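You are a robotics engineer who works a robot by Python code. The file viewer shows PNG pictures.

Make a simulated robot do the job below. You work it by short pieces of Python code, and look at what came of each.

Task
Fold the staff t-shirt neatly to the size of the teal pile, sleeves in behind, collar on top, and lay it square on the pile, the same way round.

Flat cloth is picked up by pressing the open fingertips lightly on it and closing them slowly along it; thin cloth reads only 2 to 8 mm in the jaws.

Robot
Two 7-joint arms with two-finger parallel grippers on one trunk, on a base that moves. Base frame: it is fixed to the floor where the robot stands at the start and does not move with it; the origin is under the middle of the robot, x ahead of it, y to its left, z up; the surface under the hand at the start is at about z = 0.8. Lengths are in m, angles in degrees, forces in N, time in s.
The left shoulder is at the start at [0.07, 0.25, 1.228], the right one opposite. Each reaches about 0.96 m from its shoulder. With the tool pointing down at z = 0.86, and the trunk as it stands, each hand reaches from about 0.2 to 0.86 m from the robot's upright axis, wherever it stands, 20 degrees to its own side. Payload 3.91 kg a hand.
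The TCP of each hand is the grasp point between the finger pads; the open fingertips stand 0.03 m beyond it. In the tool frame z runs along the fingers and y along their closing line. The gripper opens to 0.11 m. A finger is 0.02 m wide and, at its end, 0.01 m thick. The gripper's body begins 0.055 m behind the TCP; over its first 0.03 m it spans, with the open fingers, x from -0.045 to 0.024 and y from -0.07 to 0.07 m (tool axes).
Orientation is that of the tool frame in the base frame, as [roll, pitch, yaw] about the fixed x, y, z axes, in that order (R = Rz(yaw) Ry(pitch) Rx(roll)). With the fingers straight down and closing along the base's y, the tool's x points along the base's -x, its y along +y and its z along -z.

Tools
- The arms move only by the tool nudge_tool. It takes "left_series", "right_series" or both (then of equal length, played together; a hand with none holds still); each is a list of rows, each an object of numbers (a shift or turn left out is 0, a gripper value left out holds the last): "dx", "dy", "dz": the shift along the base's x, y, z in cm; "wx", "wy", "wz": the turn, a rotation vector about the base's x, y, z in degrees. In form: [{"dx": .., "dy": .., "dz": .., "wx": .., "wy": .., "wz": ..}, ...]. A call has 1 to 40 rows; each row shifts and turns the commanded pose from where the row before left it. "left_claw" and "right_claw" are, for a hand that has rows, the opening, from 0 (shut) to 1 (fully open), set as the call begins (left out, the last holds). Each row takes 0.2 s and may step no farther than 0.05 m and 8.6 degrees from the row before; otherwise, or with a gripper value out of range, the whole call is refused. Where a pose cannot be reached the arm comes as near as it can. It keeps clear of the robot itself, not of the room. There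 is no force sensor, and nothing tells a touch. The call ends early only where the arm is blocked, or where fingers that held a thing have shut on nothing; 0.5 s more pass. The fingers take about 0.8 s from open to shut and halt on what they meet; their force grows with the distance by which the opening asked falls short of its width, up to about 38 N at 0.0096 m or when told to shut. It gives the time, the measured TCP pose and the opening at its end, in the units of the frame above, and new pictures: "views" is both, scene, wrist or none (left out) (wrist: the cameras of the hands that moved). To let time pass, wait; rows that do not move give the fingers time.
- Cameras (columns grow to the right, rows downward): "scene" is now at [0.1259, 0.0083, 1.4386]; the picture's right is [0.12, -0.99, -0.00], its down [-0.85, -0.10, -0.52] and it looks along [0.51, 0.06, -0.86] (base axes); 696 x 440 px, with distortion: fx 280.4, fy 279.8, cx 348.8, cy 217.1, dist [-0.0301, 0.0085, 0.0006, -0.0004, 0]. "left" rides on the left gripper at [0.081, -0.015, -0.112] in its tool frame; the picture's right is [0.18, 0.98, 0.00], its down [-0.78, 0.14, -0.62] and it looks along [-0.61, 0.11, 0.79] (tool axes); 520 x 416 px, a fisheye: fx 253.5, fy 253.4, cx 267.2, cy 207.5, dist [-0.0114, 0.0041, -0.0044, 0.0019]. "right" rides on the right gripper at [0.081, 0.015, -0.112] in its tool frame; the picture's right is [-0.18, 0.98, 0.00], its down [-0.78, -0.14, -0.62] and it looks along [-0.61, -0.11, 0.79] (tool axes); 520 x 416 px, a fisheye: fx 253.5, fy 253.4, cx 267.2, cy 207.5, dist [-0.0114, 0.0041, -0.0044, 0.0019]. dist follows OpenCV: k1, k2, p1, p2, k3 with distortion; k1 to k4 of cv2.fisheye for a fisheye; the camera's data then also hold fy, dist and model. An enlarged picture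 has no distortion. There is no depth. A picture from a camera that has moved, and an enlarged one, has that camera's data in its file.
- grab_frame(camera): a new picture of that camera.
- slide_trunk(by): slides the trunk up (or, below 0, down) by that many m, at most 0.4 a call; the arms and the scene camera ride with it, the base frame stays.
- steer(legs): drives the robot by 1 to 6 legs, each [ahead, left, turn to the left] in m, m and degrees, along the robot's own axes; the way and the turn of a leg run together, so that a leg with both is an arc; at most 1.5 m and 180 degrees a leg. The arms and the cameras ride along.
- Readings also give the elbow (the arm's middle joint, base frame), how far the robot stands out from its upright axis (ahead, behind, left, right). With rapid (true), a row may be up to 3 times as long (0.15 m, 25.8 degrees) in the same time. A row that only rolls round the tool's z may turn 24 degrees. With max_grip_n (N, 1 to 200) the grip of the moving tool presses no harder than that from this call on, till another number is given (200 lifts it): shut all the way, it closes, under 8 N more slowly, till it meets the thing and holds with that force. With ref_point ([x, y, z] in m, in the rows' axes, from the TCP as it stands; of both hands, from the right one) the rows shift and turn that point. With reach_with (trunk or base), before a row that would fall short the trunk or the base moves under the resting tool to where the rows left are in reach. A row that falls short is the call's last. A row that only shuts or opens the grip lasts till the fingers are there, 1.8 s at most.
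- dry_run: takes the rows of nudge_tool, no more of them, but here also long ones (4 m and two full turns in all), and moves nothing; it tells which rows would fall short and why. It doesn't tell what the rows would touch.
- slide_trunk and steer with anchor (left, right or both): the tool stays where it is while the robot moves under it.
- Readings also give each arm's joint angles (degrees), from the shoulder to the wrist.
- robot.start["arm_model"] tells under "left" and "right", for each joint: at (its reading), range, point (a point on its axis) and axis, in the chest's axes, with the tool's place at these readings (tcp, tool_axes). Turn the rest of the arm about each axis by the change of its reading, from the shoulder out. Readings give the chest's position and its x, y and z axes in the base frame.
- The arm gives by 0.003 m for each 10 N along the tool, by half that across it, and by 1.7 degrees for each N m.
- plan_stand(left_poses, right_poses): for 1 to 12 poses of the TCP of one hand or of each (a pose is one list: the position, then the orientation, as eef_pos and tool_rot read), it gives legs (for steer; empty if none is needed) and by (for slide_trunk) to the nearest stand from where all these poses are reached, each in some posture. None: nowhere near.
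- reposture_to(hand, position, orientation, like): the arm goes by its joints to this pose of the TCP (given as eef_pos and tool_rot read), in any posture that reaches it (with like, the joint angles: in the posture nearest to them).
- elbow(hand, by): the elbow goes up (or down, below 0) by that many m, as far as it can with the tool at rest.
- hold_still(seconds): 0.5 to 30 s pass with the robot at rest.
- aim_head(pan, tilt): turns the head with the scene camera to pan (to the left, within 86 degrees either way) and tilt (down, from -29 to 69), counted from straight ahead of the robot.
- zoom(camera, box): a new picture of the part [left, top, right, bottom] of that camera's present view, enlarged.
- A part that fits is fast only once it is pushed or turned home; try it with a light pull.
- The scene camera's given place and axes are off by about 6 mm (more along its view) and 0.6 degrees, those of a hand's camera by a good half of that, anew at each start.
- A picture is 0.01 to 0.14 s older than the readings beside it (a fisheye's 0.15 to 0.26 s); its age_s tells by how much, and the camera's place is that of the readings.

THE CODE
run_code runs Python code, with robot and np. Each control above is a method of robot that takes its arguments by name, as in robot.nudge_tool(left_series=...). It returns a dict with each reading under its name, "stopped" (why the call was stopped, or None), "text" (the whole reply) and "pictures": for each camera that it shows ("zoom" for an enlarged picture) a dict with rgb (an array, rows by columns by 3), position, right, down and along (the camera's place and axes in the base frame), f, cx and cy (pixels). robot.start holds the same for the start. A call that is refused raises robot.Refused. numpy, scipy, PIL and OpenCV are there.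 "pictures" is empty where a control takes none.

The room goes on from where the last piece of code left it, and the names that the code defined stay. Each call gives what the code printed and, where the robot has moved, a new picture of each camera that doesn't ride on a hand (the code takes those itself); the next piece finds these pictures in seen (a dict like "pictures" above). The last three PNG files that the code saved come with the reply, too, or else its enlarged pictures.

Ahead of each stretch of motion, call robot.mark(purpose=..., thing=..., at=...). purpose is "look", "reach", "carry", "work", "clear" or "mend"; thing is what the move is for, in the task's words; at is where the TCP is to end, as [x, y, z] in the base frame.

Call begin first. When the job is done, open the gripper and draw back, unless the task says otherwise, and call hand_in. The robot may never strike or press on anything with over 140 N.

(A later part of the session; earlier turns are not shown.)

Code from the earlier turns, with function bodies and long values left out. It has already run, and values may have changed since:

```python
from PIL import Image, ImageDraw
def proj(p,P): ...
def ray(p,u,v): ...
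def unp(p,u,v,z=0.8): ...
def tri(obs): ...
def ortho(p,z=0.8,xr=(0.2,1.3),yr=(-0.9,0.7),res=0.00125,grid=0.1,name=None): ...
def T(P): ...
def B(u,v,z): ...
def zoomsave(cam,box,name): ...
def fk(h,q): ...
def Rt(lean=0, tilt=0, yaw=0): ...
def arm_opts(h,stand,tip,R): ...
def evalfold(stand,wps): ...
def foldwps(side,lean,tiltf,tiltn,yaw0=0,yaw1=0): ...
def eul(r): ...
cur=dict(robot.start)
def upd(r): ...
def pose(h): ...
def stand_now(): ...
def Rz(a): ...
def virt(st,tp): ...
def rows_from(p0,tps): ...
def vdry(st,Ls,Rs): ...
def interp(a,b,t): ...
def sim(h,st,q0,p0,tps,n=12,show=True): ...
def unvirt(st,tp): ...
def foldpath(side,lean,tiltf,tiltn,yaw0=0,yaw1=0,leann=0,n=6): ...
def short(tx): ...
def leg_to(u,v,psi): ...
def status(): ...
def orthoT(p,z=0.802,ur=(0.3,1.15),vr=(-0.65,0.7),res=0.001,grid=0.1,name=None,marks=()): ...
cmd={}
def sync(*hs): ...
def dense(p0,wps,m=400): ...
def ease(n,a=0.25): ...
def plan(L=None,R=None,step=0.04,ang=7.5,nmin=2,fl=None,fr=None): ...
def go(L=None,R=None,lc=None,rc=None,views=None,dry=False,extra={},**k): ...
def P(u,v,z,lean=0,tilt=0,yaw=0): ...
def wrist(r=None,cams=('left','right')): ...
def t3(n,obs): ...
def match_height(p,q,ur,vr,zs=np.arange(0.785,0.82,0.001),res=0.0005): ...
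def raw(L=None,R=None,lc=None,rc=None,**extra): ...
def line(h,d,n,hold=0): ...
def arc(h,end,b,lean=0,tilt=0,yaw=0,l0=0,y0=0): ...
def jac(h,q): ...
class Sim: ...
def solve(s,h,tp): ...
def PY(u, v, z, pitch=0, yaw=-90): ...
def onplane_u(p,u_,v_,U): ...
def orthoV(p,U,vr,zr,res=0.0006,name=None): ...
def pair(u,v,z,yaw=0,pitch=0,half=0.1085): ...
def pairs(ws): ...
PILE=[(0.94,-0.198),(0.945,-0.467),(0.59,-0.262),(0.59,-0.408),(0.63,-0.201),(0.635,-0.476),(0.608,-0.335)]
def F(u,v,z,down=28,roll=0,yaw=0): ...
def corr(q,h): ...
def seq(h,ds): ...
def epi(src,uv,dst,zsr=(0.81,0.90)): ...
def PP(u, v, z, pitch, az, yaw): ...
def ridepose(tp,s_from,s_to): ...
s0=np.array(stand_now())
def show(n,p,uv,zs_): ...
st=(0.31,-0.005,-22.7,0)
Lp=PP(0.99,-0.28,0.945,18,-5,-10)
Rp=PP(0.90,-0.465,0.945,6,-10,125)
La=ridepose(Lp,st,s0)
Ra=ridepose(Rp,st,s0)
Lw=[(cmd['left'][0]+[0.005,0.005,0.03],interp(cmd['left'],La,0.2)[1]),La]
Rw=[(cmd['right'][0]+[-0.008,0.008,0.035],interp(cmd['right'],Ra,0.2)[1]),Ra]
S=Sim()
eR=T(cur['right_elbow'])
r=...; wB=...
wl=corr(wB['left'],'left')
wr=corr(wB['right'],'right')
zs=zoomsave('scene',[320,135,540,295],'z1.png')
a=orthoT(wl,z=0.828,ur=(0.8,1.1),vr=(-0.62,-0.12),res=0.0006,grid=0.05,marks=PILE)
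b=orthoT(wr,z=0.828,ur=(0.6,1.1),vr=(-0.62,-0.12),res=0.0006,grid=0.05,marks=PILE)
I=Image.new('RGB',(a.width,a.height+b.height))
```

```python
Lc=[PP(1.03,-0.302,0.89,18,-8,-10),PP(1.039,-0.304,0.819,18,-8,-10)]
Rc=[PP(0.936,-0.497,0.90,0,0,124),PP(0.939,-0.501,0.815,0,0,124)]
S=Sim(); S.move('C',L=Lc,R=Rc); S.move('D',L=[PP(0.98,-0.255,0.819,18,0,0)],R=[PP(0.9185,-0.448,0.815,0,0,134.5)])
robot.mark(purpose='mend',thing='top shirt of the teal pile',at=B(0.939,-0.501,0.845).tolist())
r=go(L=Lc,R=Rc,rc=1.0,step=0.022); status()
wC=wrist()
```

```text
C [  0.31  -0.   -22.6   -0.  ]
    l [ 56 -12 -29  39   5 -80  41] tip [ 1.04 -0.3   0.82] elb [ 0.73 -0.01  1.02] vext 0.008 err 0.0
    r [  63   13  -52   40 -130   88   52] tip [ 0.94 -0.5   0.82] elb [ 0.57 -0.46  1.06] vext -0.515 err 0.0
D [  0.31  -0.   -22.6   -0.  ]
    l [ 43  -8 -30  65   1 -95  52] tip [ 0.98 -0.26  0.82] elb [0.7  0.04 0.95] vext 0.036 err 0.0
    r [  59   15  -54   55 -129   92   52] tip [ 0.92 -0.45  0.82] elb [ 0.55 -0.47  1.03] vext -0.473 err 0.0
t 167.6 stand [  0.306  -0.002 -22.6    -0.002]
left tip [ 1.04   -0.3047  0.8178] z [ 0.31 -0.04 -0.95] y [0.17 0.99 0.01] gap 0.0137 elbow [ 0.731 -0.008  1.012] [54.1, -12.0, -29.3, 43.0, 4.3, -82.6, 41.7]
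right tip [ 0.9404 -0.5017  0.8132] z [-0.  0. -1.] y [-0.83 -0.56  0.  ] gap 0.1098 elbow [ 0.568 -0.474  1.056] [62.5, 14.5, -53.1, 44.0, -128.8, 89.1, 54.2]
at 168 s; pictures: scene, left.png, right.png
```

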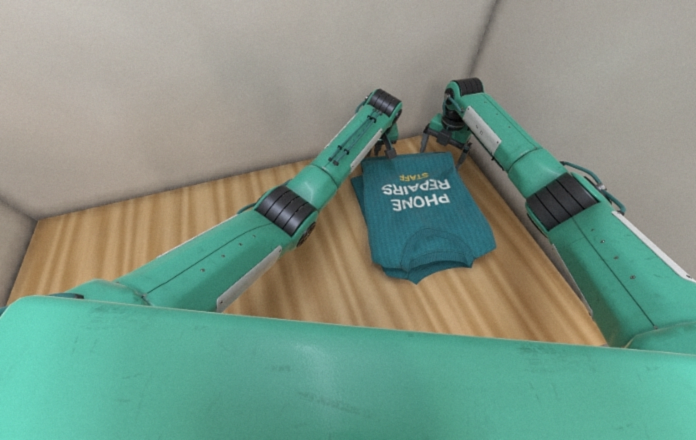

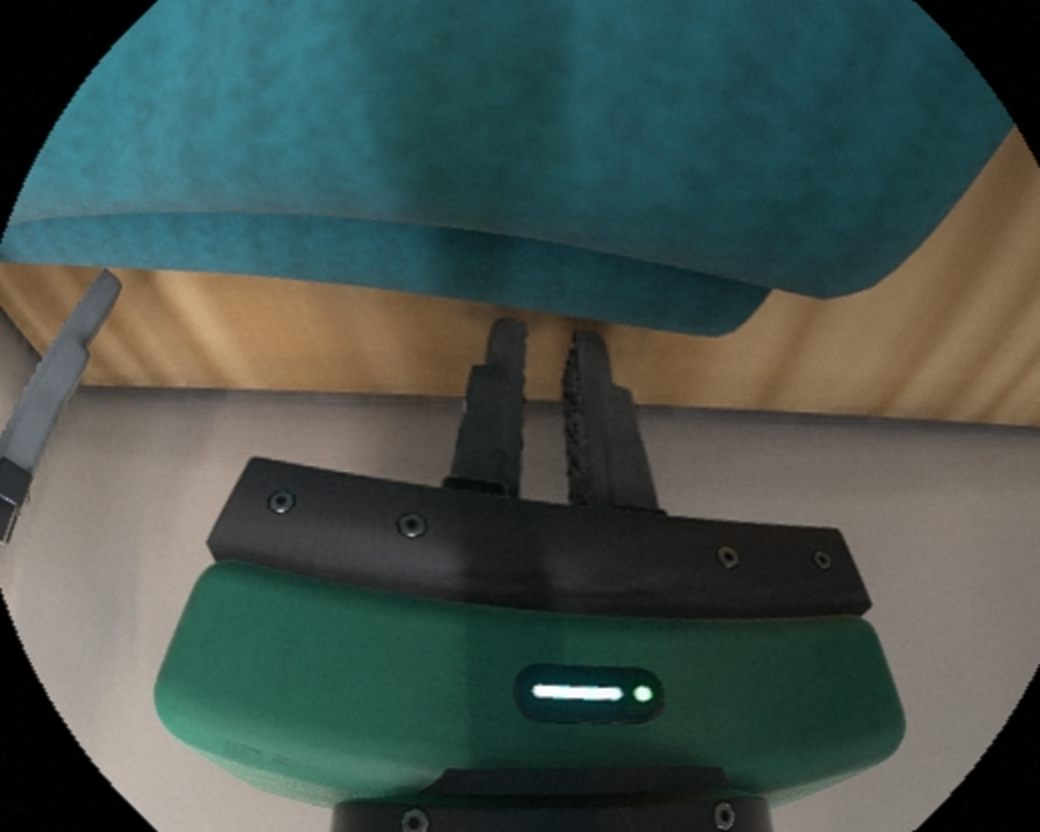

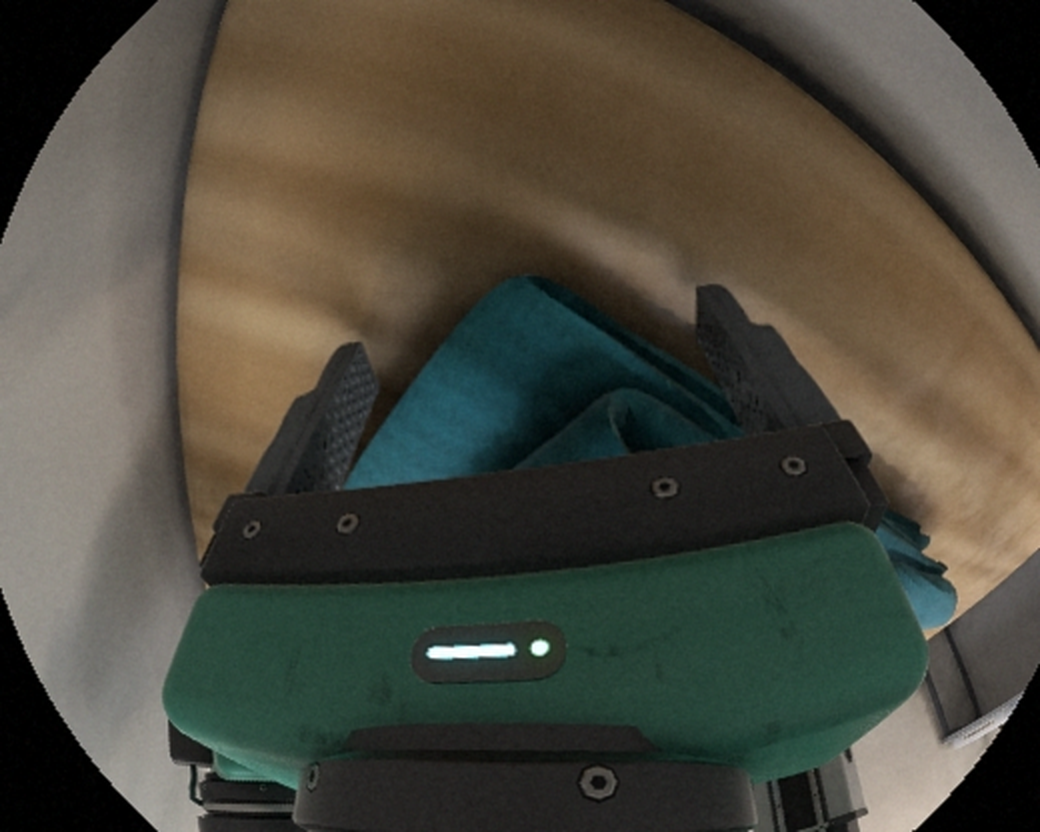

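```python
cl=corr(wC['left'],'left'); cr=corr(wC['right'],'right')
t3('top FL (left cam, 2 views)',[(wl,598/2,221/2),(cl,724/2,336/2)])
t3('top FR (right cam, 2 views)',[(wr,500/2,96/2),(cr,522/2,275/2)])
t3('mine FL',[(wl,626/2,178/2),(cl,860/2,296/2)])
t3('mine FR',[(wr,541/2,148/2),(cr,620/2,390/2)])
for uv in [(700,335),(550,312),(300,275),(110,266)]: show('far edge L',cl,(uv[0]/2,uv[1]/2),(0.826,0.831))
for uv in [(490,293),(440,350),(380,425)]: show('far edge R',cr,(uv[0]/2,uv[1]/2),(0.822,0.828))
for uv in [(545,279),(620,317),(700,372)]: show('side R',cr,(uv[0]/2,uv[1]/2),(0.815,0.82))
zs=zoomsave('scene',[320,100,540,295],'z1.png')
```

```text
top FL (left cam, 2 views) [ 1.0189 -0.2517  0.8291] [0.0021 0.0021]
top FR (right cam, 2 views) [ 0.9505 -0.5232  0.822 ] [0.0004 0.0004]
mine FL [ 0.9722 -0.2445  0.862 ] [0.0005 0.0005]
mine FR [ 0.9179 -0.5101  0.8438] [0.0026 0.0026]
far edge L [(0.826, [1.025, -0.259]), (0.831, [1.019, -0.261])]
far edge L [(0.826, [1.019, -0.303]), (0.831, [1.014, -0.304])]
far edge L [(0.826, [1.004, -0.374]), (0.831, [1.0, -0.371])]
far edge L [(0.826, [0.991, -0.449]), (0.831, [0.987, -0.442])]
far edge R [(0.822, [0.956, -0.515]), (0.828, [0.957, -0.517])]
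far edge R [(0.822, [0.964, -0.491]), (0.828, [0.964, -0.495])]
far edge R [(0.822, [0.974, -0.454]), (0.828, [0.974, -0.459])]
side R [(0.815, [0.942, -0.522]), (0.82, [0.943, -0.524])]
side R [(0.815, [0.916, -0.52]), (0.82, [0.918, -0.522])]
side R [(0.815, [0.88, -0.514]), (0.82, [0.884, -0.516])]
at 168 s; pictures: z1.png
```

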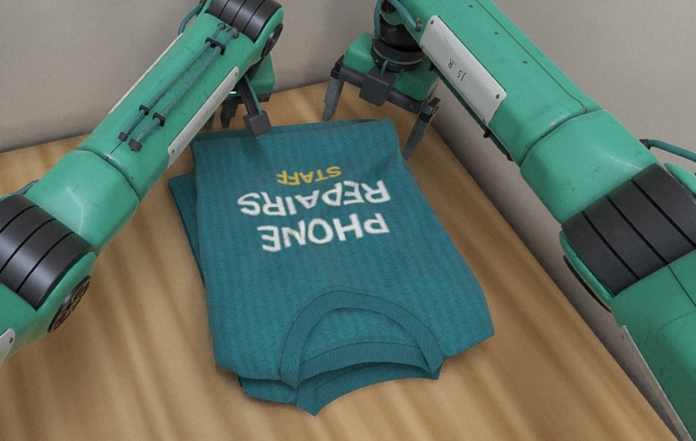

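```python
Ld=[PP(1.029,-0.302,0.819,18,-8,-10),PP(1.006,-0.279,0.819,18,-4,-5),PP(0.984,-0.259,0.819,18,0,0)]
Rd=[PP(0.930,-0.488,0.815,0,0,124),PP(0.925,-0.470,0.815,0,0,129.2),PP(0.9205,-0.453,0.815,0,0,134.5)]
def chain(h,wps,ns):
    out=[];a=cmd[h]
    for w,n in zip(wps,ns):
        out+=[interp(a,w,(i+1)/n) for i in range(n)]; a=w
    return out
Ls=chain('left',Ld,(2,4,5)); Rs=chain('right',Rd,(2,4,5))
print(robot.dry_run(left_series=rows_from(cmd['left'],Ls),right_series=rows_from(cmd['right'],Rs))['text'])
robot.mark(purpose='mend',thing='top shirt of the teal pile',at=B(0.9205,-0.453,0.845).tolist())
r=raw(L=Ls,R=Rs); status()
wD=wrist()
zs=zoomsave('scene',[320,120,540,305],'z1.png')
```

```text
every row is in reach
t 170.3 stand [  0.306  -0.002 -22.6    -0.002]
left tip [ 0.9851 -0.2591  0.8179] z [ 0.31  0.   -0.95] y [-0.  1.  0.] gap 0.0137 elbow [0.697 0.033 0.947] [42.2, -8.4, -29.4, 65.5, -0.4, -95.0, 51.5]
right tip [ 0.9219 -0.4528  0.8139] z [-0. -0. -1.] y [-0.72 -0.7   0.  ] gap 0.11 elbow [ 0.549 -0.478  1.033] [58.4, 16.4, -53.7, 56.8, -129.6, 92.5, 52.6]
at 170 s; pictures: scene, left.png, right.png, z1.png
```

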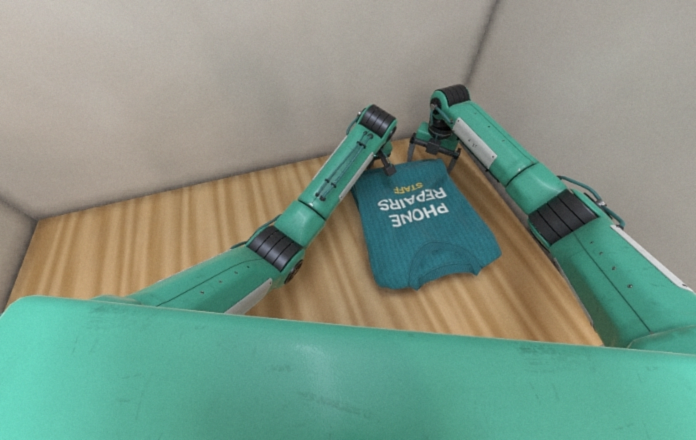

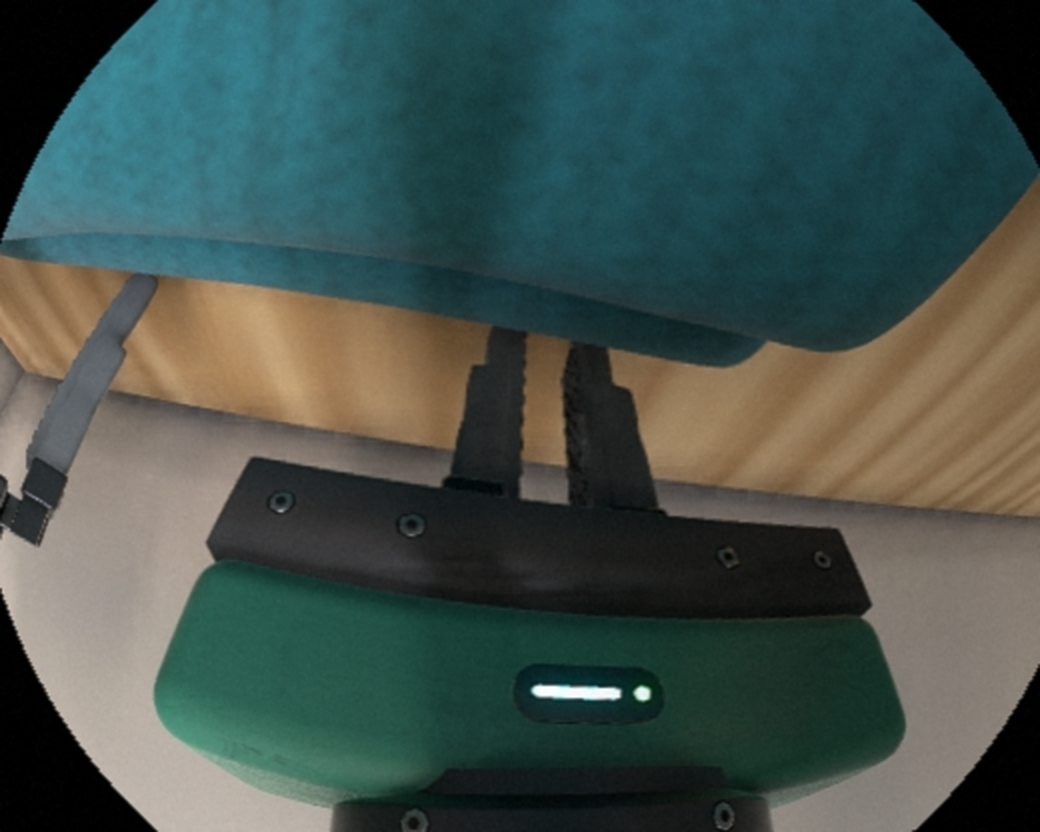

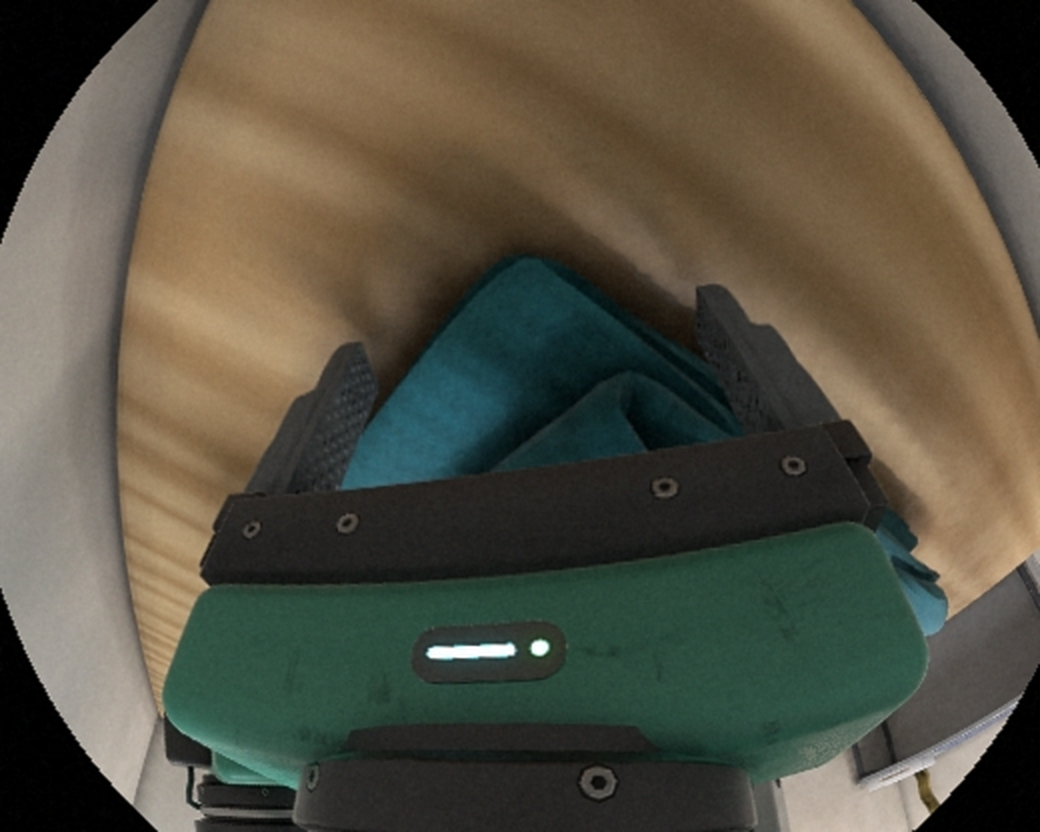

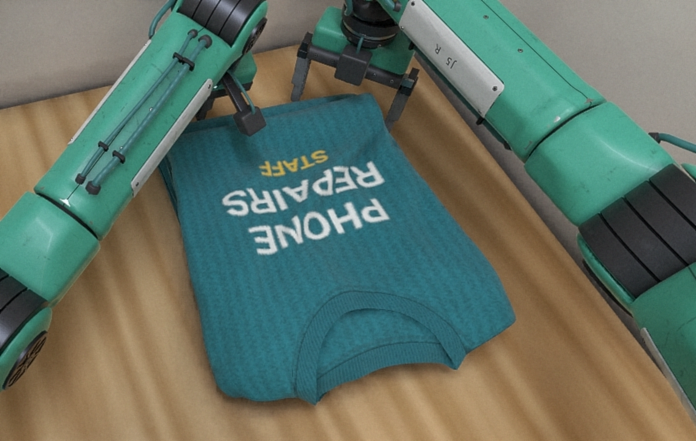

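```python
zr=zoomsave('right',[170,105,390,255],'z2.png')
dl_=corr(wD['left'],'left'); dr_=corr(wD['right'],'right')
show('top FL',dl_,(728/2,367/2),(0.829,))
for uv in [(700,364),(550,335),(300,293),(170,277)]: show('far edge L',dl_,(uv[0]/2,uv[1]/2),(0.831,))
show('mine FL',dl_,(860/2,348/2),(0.862,))
for uv in [(800,349),(650,310),(500,280),(300,246),(120,232)]: show('fold L',dl_,(uv[0]/2,uv[1]/2),(0.855,0.862))
show('top FR',dr_,(527/2,256/2),(0.822,0.805))
show('mine FR',dr_,(630/2,371/2),(0.844,0.855))
orthoT(zs,z=0.85,ur=(0.5,1.1),vr=(-0.65,-0.05),res=0.0007,grid=0.05,name='o1.png',marks=PILE)
z2=zoomsave('right',[410,230,500,330],'z3.png')
```

```text
top FL [(0.829, [0.969, -0.204])]
far edge L [(0.831, [0.968, -0.215])]
far edge L [(0.831, [0.967, -0.261])]
far edge L [(0.831, [0.964, -0.333])]
far edge L [(0.831, [0.961, -0.38])]
mine FL [(0.862, [0.92, -0.202])]
fold L [(0.855, [0.931, -0.209]), (0.862, [0.925, -0.216])]
fold L [(0.855, [0.93, -0.247]), (0.862, [0.924, -0.25])]
fold L [(0.855, [0.929, -0.277]), (0.862, [0.923, -0.277])]
fold L [(0.855, [0.927, -0.317]), (0.862, [0.921, -0.313])]
fold L [(0.855, [0.924, -0.365]), (0.862, [0.919, -0.357])]
top FR [(0.822, [0.937, -0.478]), (0.805, [0.934, -0.472])]
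mine FR [(0.844, [0.901, -0.473]), (0.855, [0.907, -0.478])]
at 170 s; pictures: z2.png, o1.png, z3.png
```

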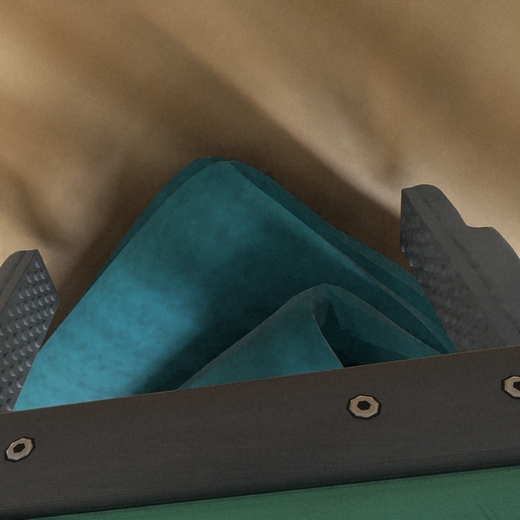

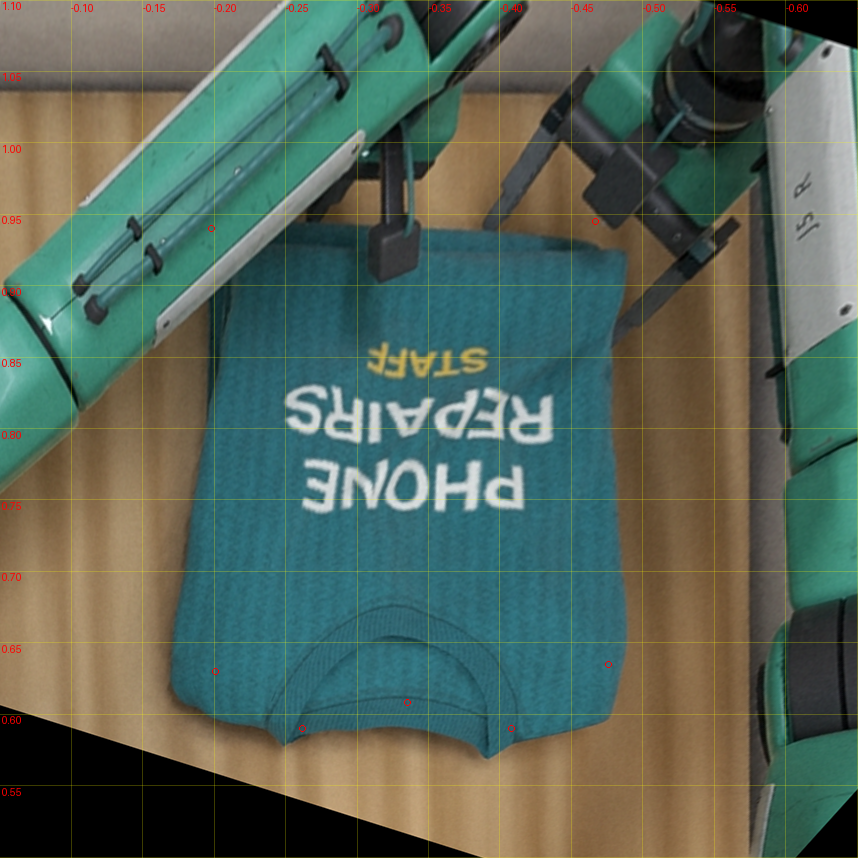

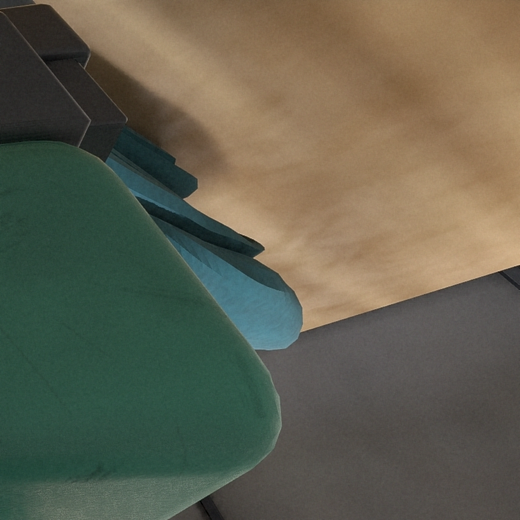

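```python
z2_=corr(z2,'right')
show('a',z2_,(176,158),(0.80,0.805,0.81))
show('b',z2_,(198,178),(0.81,0.817,0.822))
show('b2',z2_,(197,188),(0.817,0.822,0.827))
show('hem',z2_,(265,248),(0.82,0.83,0.84))
show('shoulder',z2_,(302,318),(0.84,0.85,0.86))
zr_=corr(zr,'right')
show('bot FR',zr_,(215,157),(0.802,0.807)); show('top FR',zr_,(228,162),(0.822,0.826))
for uv in [(260,172),(320,215),(400,268)]: show('bot side',zr_,uv,(0.802,))
for uv in [(190,165),(150,205),(125,238)]: show('bot far',zr_,uv,(0.805,))
for uv in [(200,173),(150,222),(60,325)]: show('top far',zr_,uv,(0.824,))
zq=zoomsave('scene',[340,165,420,265],'z1.png')
```

```text
a [(0.8, [0.647, -0.478]), (0.805, [0.657, -0.479]), (0.81, [0.667, -0.48])]
b [(0.81, [0.645, -0.478]), (0.817, [0.66, -0.48]), (0.822, [0.671, -0.482])]
b2 [(0.817, [0.653, -0.477]), (0.822, [0.664, -0.478]), (0.827, [0.675, -0.48])]
hem [(0.82, [0.584, -0.472]), (0.83, [0.612, -0.475]), (0.84, [0.64, -0.479])]
shoulder [(0.84, [0.558, -0.461]), (0.85, [0.593, -0.466]), (0.86, [0.628, -0.471])]
bot FR [(0.802, [0.934, -0.472]), (0.807, [0.935, -0.473])]
top FR [(0.822, [0.934, -0.479]), (0.826, [0.935, -0.48])]
bot side [(0.802, [0.92, -0.475])]
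bot side [(0.802, [0.896, -0.475])]
bot side [(0.802, [0.86, -0.475])]
bot far [(0.805, [0.939, -0.466])]
bot far [(0.805, [0.943, -0.449])]
bot far [(0.805, [0.944, -0.434])]
top far [(0.824, [0.939, -0.473])]
top far [(0.824, [0.943, -0.453])]
top far [(0.824, [0.949, -0.406])]
at 170 s; pictures: z1.png
```

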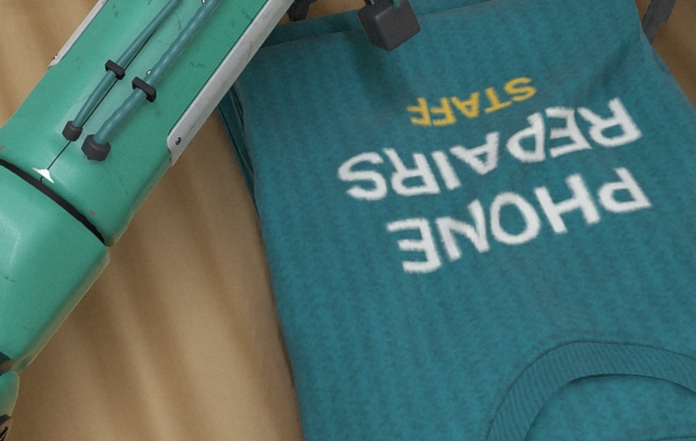

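```python
Le=[PP(0.992,-0.259,0.835,18,0,0),PP(0.985,-0.255,0.885,14,0,-10),PY(0.925,-0.235,0.905,-12,-90)]
Re=[PP(0.925,-0.458,0.832,0,0,134.5),PP(0.925,-0.456,0.885,0,0,130),PY(0.902,-0.445,0.905,-12,90)]
S=Sim(); S.move('E',L=Le,R=Re); S.move('F',L=[PY(0.916,-0.235,0.842,-15,-90)],R=[PY(0.894,-0.445,0.84,-15,90)]); S.move('G',L=[PY(0.945,-0.235,0.86,-15,-90)],R=[PY(0.925,-0.445,0.86,-15,90)])
go(L=Le,R=Re,dry=True,step=0.025)
```

```text
E [  0.31  -0.   -22.6   -0.  ]
    l [  56    0  -38   62   43 -115  -28] tip [ 0.92 -0.24  0.91] elb [0.77 0.06 1.02] vext 0.059 err 0.0
    r [  65   12  -48   52 -131  112   95] tip [ 0.9  -0.45  0.91] elb [ 0.58 -0.46  1.07] vext -0.482 err 0.0
F [  0.31  -0.   -22.6   -0.  ]
    l [  52   -1  -39   57   43 -110  -31] tip [ 0.92 -0.24  0.84] elb [0.76 0.06 1.  ] vext 0.061 err 0.0
    r [  62   10  -50   45 -133  107   92] tip [ 0.89 -0.44  0.84] elb [ 0.58 -0.44  1.05] vext -0.457 err 0.0
G [  0.31  -0.   -22.6   -0.  ]
    l [  57   -1  -38   51   43 -109  -34] tip [ 0.94 -0.24  0.86] elb [0.77 0.05 1.02] vext 0.06 err 0.0
    r [  68    4  -51   32 -133  104   87] tip [ 0.92 -0.44  0.86] elb [ 0.61 -0.41  1.09] vext -0.441 err 0.0
DRY 20 every row is in reach
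at 170 s; pictures: scene
```

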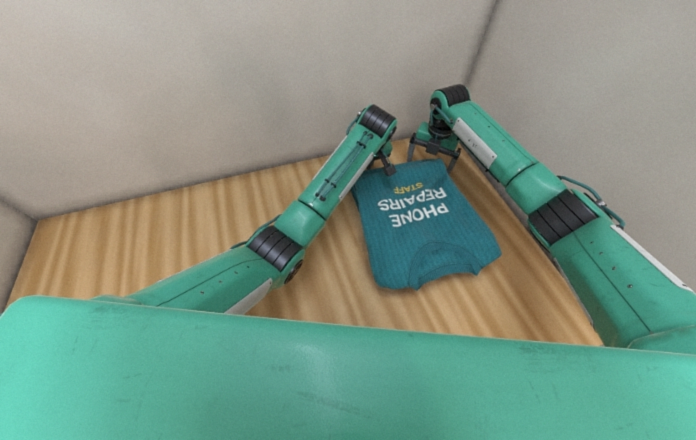

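```python
Le=[PP(0.992,-0.259,0.835,18,0,0),PP(0.985,-0.255,0.885,14,0,-10),PY(0.925,-0.235,0.90,-3,-90)]
Re=[PP(0.925,-0.458,0.832,0,0,134.5),PP(0.925,-0.456,0.885,0,0,130),PY(0.905,-0.445,0.90,-3,90)]
robot.mark(purpose='mend',thing='fold of the staff t-shirt',at=B(0.925,-0.235,0.93).tolist())
r=go(L=Le,R=Re,step=0.03,ang=8.4); status()
wE=wrist()
zs=zoomsave('scene',[320,120,540,305],'z1.png')
```

```text
t 174.3 stand [  0.306  -0.002 -22.6    -0.001]
left tip [ 0.926  -0.2351  0.899 ] z [-0.05 -0.   -1.  ] y [ 1.    0.   -0.05] gap 0.0137 elbow [0.776 0.082 1.004] [54.0, 3.1, -43.3, 72.2, 41.1, -112.2, -23.3]
right tip [ 0.9066 -0.4458  0.8993] z [-0.06  0.01 -1.  ] y [-1.    0.    0.06] gap 0.1098 elbow [ 0.553 -0.49   1.054] [61.3, 17.5, -49.2, 64.3, -128.3, 105.6, 100.0]
at 174 s; pictures: scene, left.png, right.png, z1.png
```

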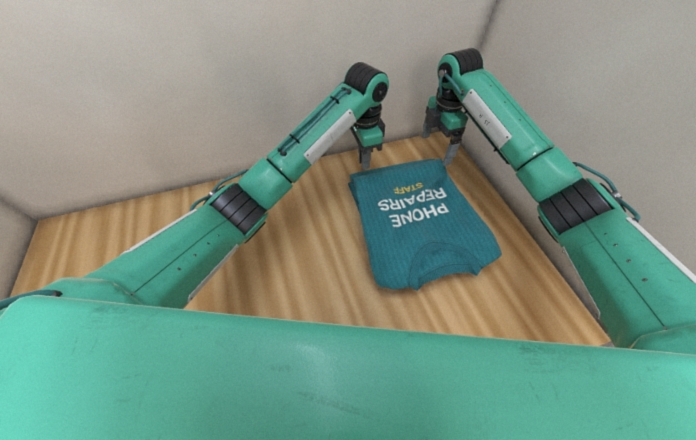

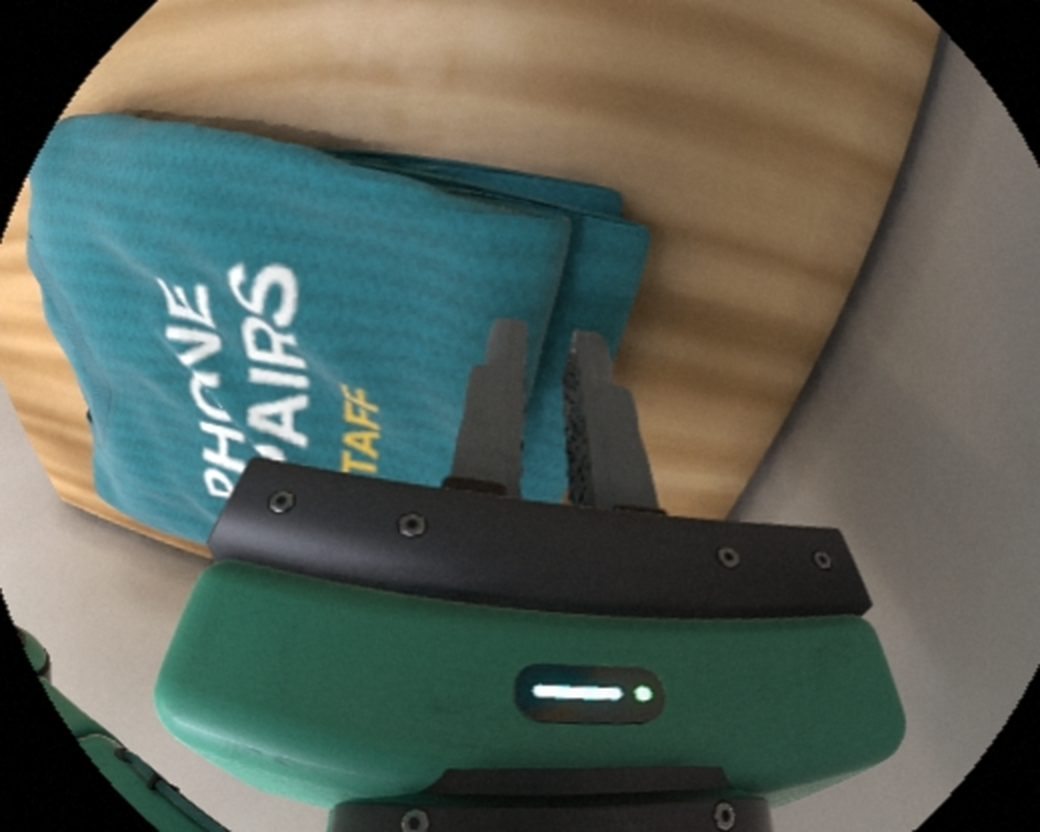

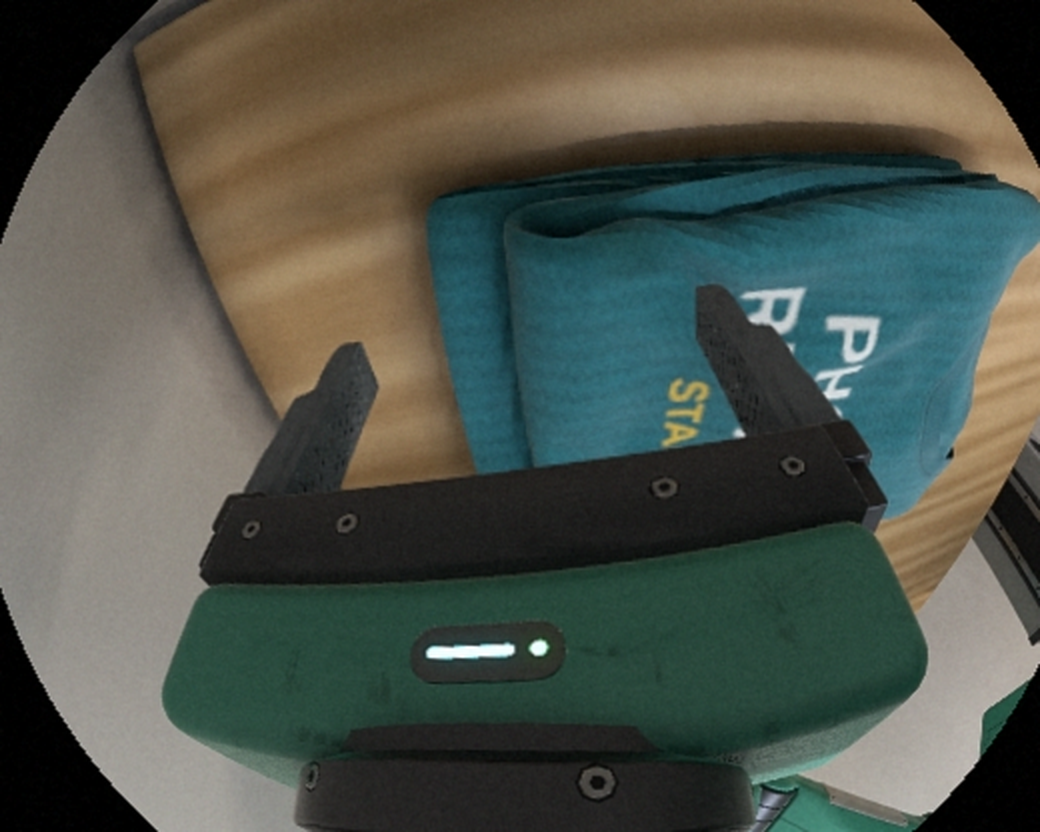

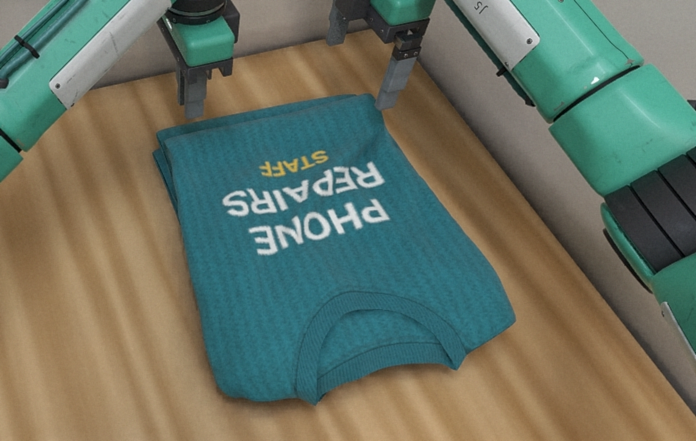

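```python
el=corr(wE['left'],'left'); er=corr(wE['right'],'right')
show('bot FL',el,(620/2,190/2),(0.803,0.808,0.813))
show('top FL',el,(650/2,226/2),(0.824,0.829))
for uv in [(590,181),(500,165),(400,154),(340,150)]: show('bot side',el,(uv[0]/2,uv[1]/2),(0.802,0.806))
for uv in [(600,214),(500,194),(420,174)]: show('top side',el,(uv[0]/2,uv[1]/2),(0.82,0.828))
for uv in [(645,260),(620,345)]: show('top far',el,(uv[0]/2,uv[1]/2),(0.826,))
for uv in [(570,218),(562,280),(535,380)]: show('fold',el,(uv[0]/2,uv[1]/2),(0.85,0.86))
for uv in [(300,147),(200,124),(120,113),(70,117)]: show('my side',el,(uv[0]/2,uv[1]/2),(0.835,0.845,0.855))
print()
show('top FR',er,(430/2,205/2),(0.824,))
for uv in [(430,260),(450,380),(474,470)]: show('top far',er,(uv[0]/2,uv[1]/2),(0.824,))
for uv in [(503,222),(509,300),(530,460)]: show('fold',er,(uv[0]/2,uv[1]/2),(0.85,0.86))
a=orthoT(el,z=0.828,ur=(0.55,1.05),vr=(-0.4,-0.1),res=0.0006,grid=0.05,marks=PILE)
b=orthoT(er,z=0.828,ur=(0.55,1.05),vr=(-0.6,-0.3),res=0.0006,grid=0.05,marks=PILE)
I=Image.new('RGB',(a.width+b.width,a.height)); I.paste(a,(0,0)); I.paste(b,(a.width,0)); I.save('o2.png')
zl=zoomsave('left',[130,40,350,190],'z2.png')
zr=zoomsave('right',[200,50,520,200],'z3.png')
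```

```text
bot FL [(0.803, [0.951, -0.199]), (0.808, [0.95, -0.198]), (0.813, [0.95, -0.197])]
top FL [(0.824, [0.965, -0.208]), (0.829, [0.964, -0.206])]
bot side [(0.802, [0.936, -0.198]), (0.806, [0.936, -0.197])]
bot side [(0.802, [0.894, -0.198]), (0.806, [0.894, -0.198])]
bot side [(0.802, [0.845, -0.199]), (0.806, [0.846, -0.198])]
bot side [(0.802, [0.814, -0.2]), (0.806, [0.815, -0.199])]
top side [(0.82, [0.942, -0.209]), (0.828, [0.942, -0.207])]
top side [(0.82, [0.898, -0.208]), (0.828, [0.898, -0.206])]
top side [(0.82, [0.861, -0.204]), (0.828, [0.863, -0.202])]
top far [(0.826, [0.966, -0.223])]
top far [(0.826, [0.967, -0.269])]
fold [(0.85, [0.928, -0.206]), (0.86, [0.927, -0.203])]
fold [(0.85, [0.93, -0.232]), (0.86, [0.93, -0.228])]
fold [(0.85, [0.928, -0.282]), (0.86, [0.928, -0.276])]
my side [(0.835, [0.808, -0.193]), (0.845, [0.813, -0.191]), (0.855, [0.818, -0.189])]
my side [(0.835, [0.751, -0.181]), (0.845, [0.759, -0.18]), (0.855, [0.767, -0.179])]
my side [(0.835, [0.693, -0.171]), (0.845, [0.704, -0.17]), (0.855, [0.715, -0.169])]
my side [(0.835, [0.647, -0.167]), (0.845, [0.66, -0.167]), (0.855, [0.673, -0.166])]

top FR [(0.824, [0.939, -0.477])]
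top far [(0.824, [0.946, -0.452])]
top far [(0.824, [0.954, -0.387])]
top far [(0.824, [0.958, -0.322])]
fold [(0.85, [0.908, -0.469]), (0.86, [0.908, -0.472])]
fold [(0.85, [0.913, -0.436]), (0.86, [0.912, -0.441])]
fold [(0.85, [0.921, -0.347]), (0.86, [0.92, -0.356])]
at 174 s; pictures: o2.png, z2.png, z3.png
```

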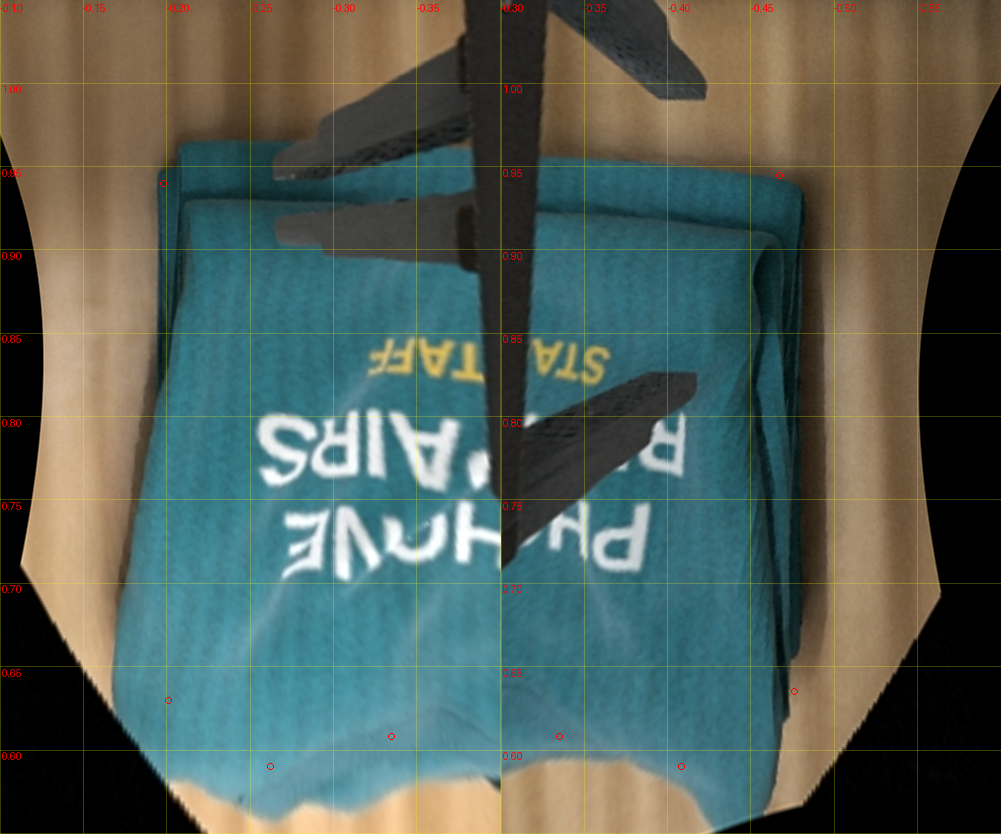

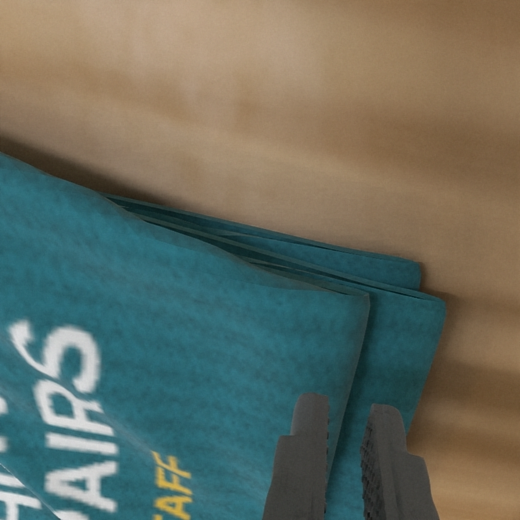

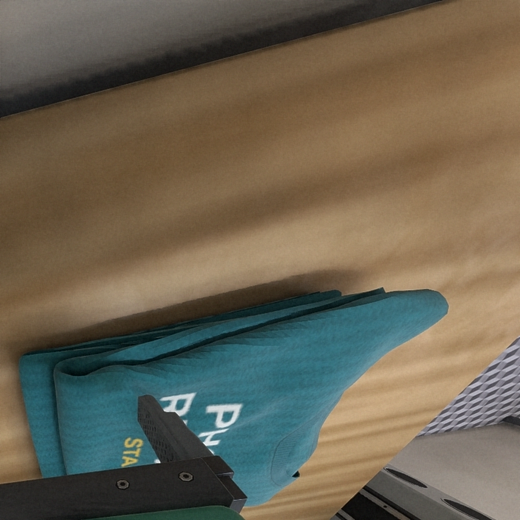

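```python
Lf=[PY(0.922,-0.235,0.875,-8,-90),PY(0.917,-0.235,0.847,-10,-90)]
Rf=[PY(0.904,-0.445,0.875,-8,90),PY(0.899,-0.445,0.840,-10,90)]
Ls=chain('left',Lf,(3,3)); Rs=chain('right',Rf,(3,3))
# let the right jaws narrow on the way before they come near the cloth
print(robot.dry_run(left_series=rows_from(cmd['left'],Ls),right_series=rows_from(cmd['right'],Rs))['text'])
robot.mark(purpose='mend',thing='fold of the staff t-shirt',at=B(0.922,-0.235,0.877).tolist())
r=raw(L=Ls,R=Rs,lc=0.046/0.11,rc=0.046/0.11); status()
zl=zoomsave('left',[170,90,390,260],'z2.png')
zr=zoomsave('right',[160,90,380,260],'z3.png')
zs=zoomsave('scene',[320,120,540,305],'z1.png')
```

```text
every row is in reach
t 176.9 stand [  0.306  -0.002 -22.6    -0.002]
left tip [ 0.9183 -0.2353  0.8459] z [-0.17 -0.   -0.98] y [ 0.98  0.   -0.17] gap 0.0457 elbow [0.781 0.09  1.005] [54.4, 4.6, -49.1, 65.0, 50.5, -105.8, -23.6]
right tip [ 0.9001 -0.4449  0.8399] z [-0.18  0.   -0.98] y [-0.98  0.    0.18] gap 0.046 elbow [ 0.564 -0.469  1.045] [60.6, 14.0, -52.4, 54.1, -128.9, 104.1, 96.6]
at 177 s; pictures: scene, z2.png, z3.png, z1.png
```

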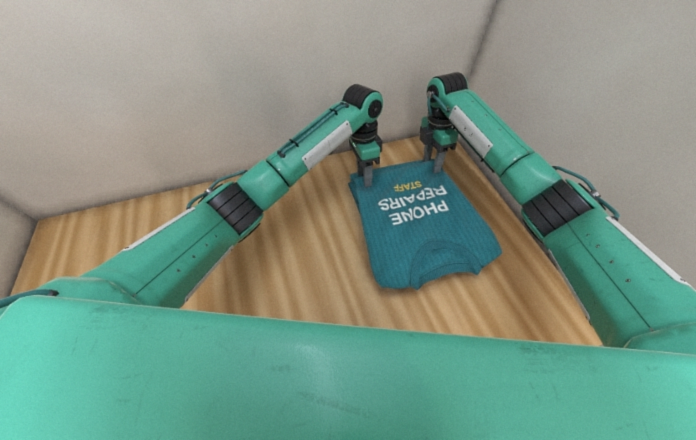

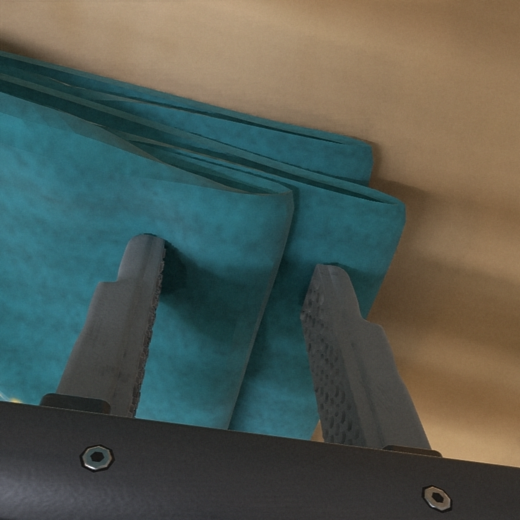

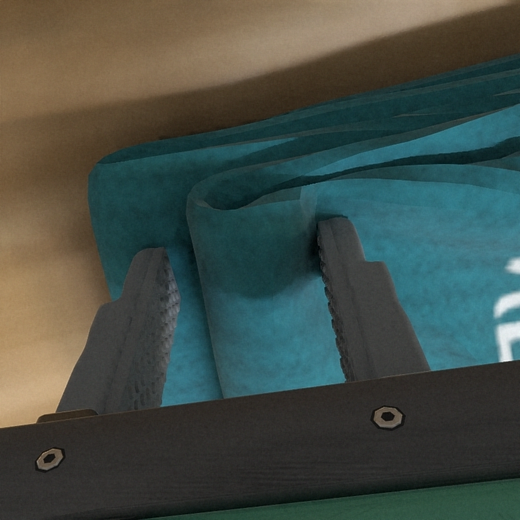

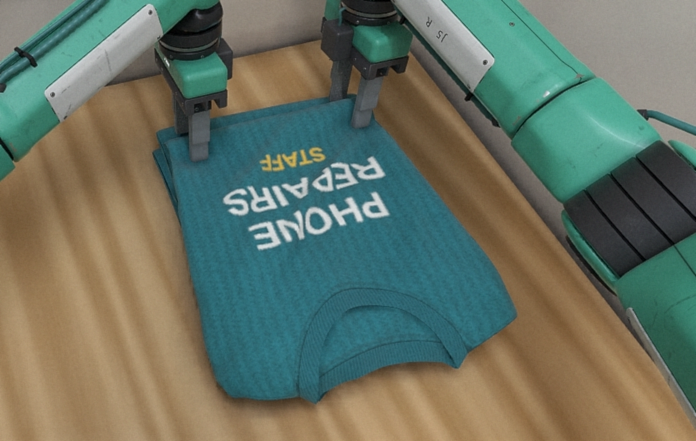

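```python
zl_=corr(zl,'left'); zr_=corr(zr,'right')
t3('my FL',[(el,570/2,217/2),(zl_,293,192)])
t3('top FL',[(el,650/2,228/2),(zl_,406,206)])
t3('bot FL',[(el,620/2,192/2),(zl_,373,146)])
t3('my FR',[(er,507/2,218/2),(zr_,189,192)])
t3('top FR',[(er,428/2,210/2),(zr_,89,170)])
for h,z_ in(('left',zl_),('right',zr_)):
    p,R=pose(h)
    for s in(-1,1):
        q=p+R[:,1]*s*0.023+R[:,0]*0.01
        print(h,q.round(4),proj(z_,B(*q)).round())
```

```text
my FL [ 0.9284 -0.2055  0.8495] [0.0005 0.0005]
top FL [ 0.9602 -0.2032  0.8458] [0.0001 0.0001]
bot FL [ 0.9504 -0.1979  0.8129] [0.0006 0.0006]
my FR [ 0.9096 -0.4609  0.8156] [0.0015 0.0015]
top FR [ 0.9434 -0.4705  0.8012] [0.0014 0.0014]
left [ 0.8956 -0.2253  0.8498] [169. 228.]
left [ 0.9409 -0.2252  0.8419] [316. 252.]
right [ 0.9227 -0.4549  0.8358] [161. 242.]
right [ 0.8774 -0.4548  0.8439] [312. 217.]
at 177 s; pictures: none, as the robot has not moved
```

```python
r=raw(L=line('left',(-0.001,0,-0.002),2,hold=4),R=line('right',(-0.001,0,-0.0005),2,hold=4),lc=0,rc=0,max_grip_n=15); status()
zl=zoomsave('left',[170,90,390,260],'z2.png')
zr=zoomsave('right',[160,90,380,260],'z3.png')
zs=zoomsave('scene',[320,120,540,305],'z1.png')
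```

```text
t 178.8 stand [  0.306  -0.002 -22.7    -0.002]
left tip [ 0.9167 -0.2358  0.846 ] z [-0.18  0.   -0.98] y [ 0.98 -0.   -0.18] gap 0.0204 elbow [0.78  0.088 1.005] [54.5, 4.4, -49.0, 64.5, 50.7, -105.9, -24.0]
right tip [ 0.8986 -0.4443  0.8404] z [-0.18  0.   -0.98] y [-0.98  0.    0.18] gap 0.0166 elbow [ 0.565 -0.468  1.045] [60.6, 14.0, -52.4, 54.0, -128.8, 104.2, 96.6]
at 180 s; pictures: scene, z2.png, z3.png, z1.png
```

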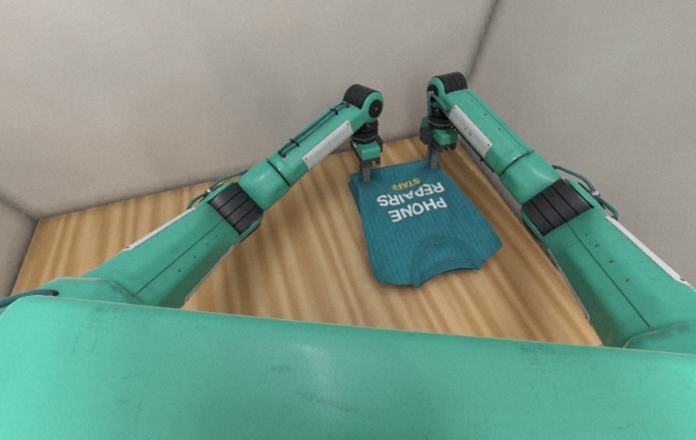

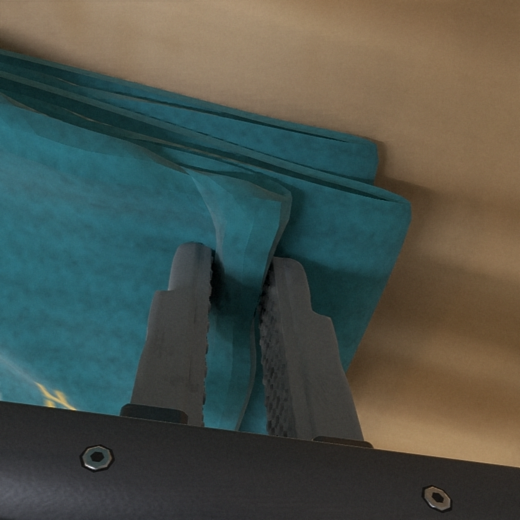

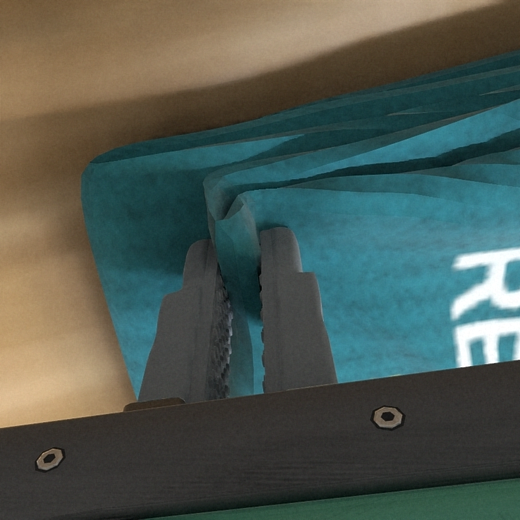

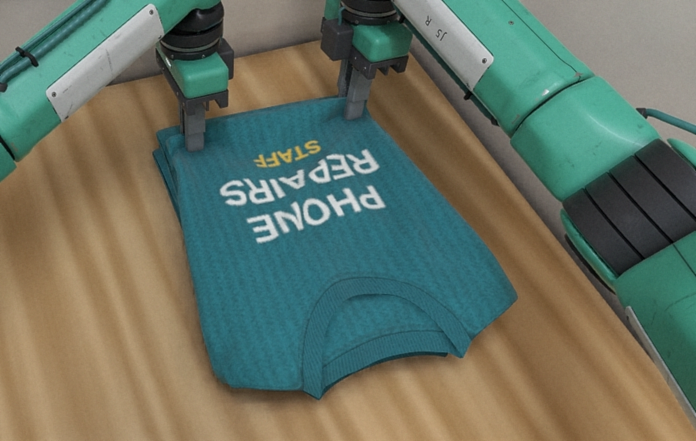

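```python
robot.mark(purpose='mend',thing='staff t-shirt',at=B(0.945,-0.235,0.89).tolist())
dl=[(0.002,0,0.008),(0.006,0,0.017),(0.012,0,0.022),(0.018,0,0.022),(0.023,0,0.019),(0.024,0,0.014)]
dr=[(0.002,0,0.008),(0.006,0,0.017),(0.011,0,0.022),(0.017,0,0.022),(0.021,0,0.019),(0.022,0,0.014)]
r=raw(L=seq('left',dl),R=seq('right',dr)); status()
zl=zoomsave('left',[30,30,390,260],'z2.png')
zr=zoomsave('right',[160,30,520,260],'z3.png')
zs=zoomsave('scene',[320,120,540,305],'z1.png')
```

```text
t 181.4 stand [  0.306  -0.002 -22.7    -0.002]
left tip [ 0.9411 -0.2357  0.8582] z [-0.18 -0.   -0.98] y [ 0.98  0.   -0.18] gap 0.007 elbow [0.789 0.081 1.021] [57.2, 3.9, -48.4, 60.4, 50.9, -105.7, -26.4]
right tip [ 0.9219 -0.445   0.8536] z [-0.18  0.   -0.98] y [-0.98  0.    0.18] gap 0.0078 elbow [ 0.586 -0.454  1.065] [64.2, 10.9, -53.1, 47.2, -128.8, 103.3, 94.3]
at 182 s; pictures: scene, z2.png, z3.png, z1.png
```

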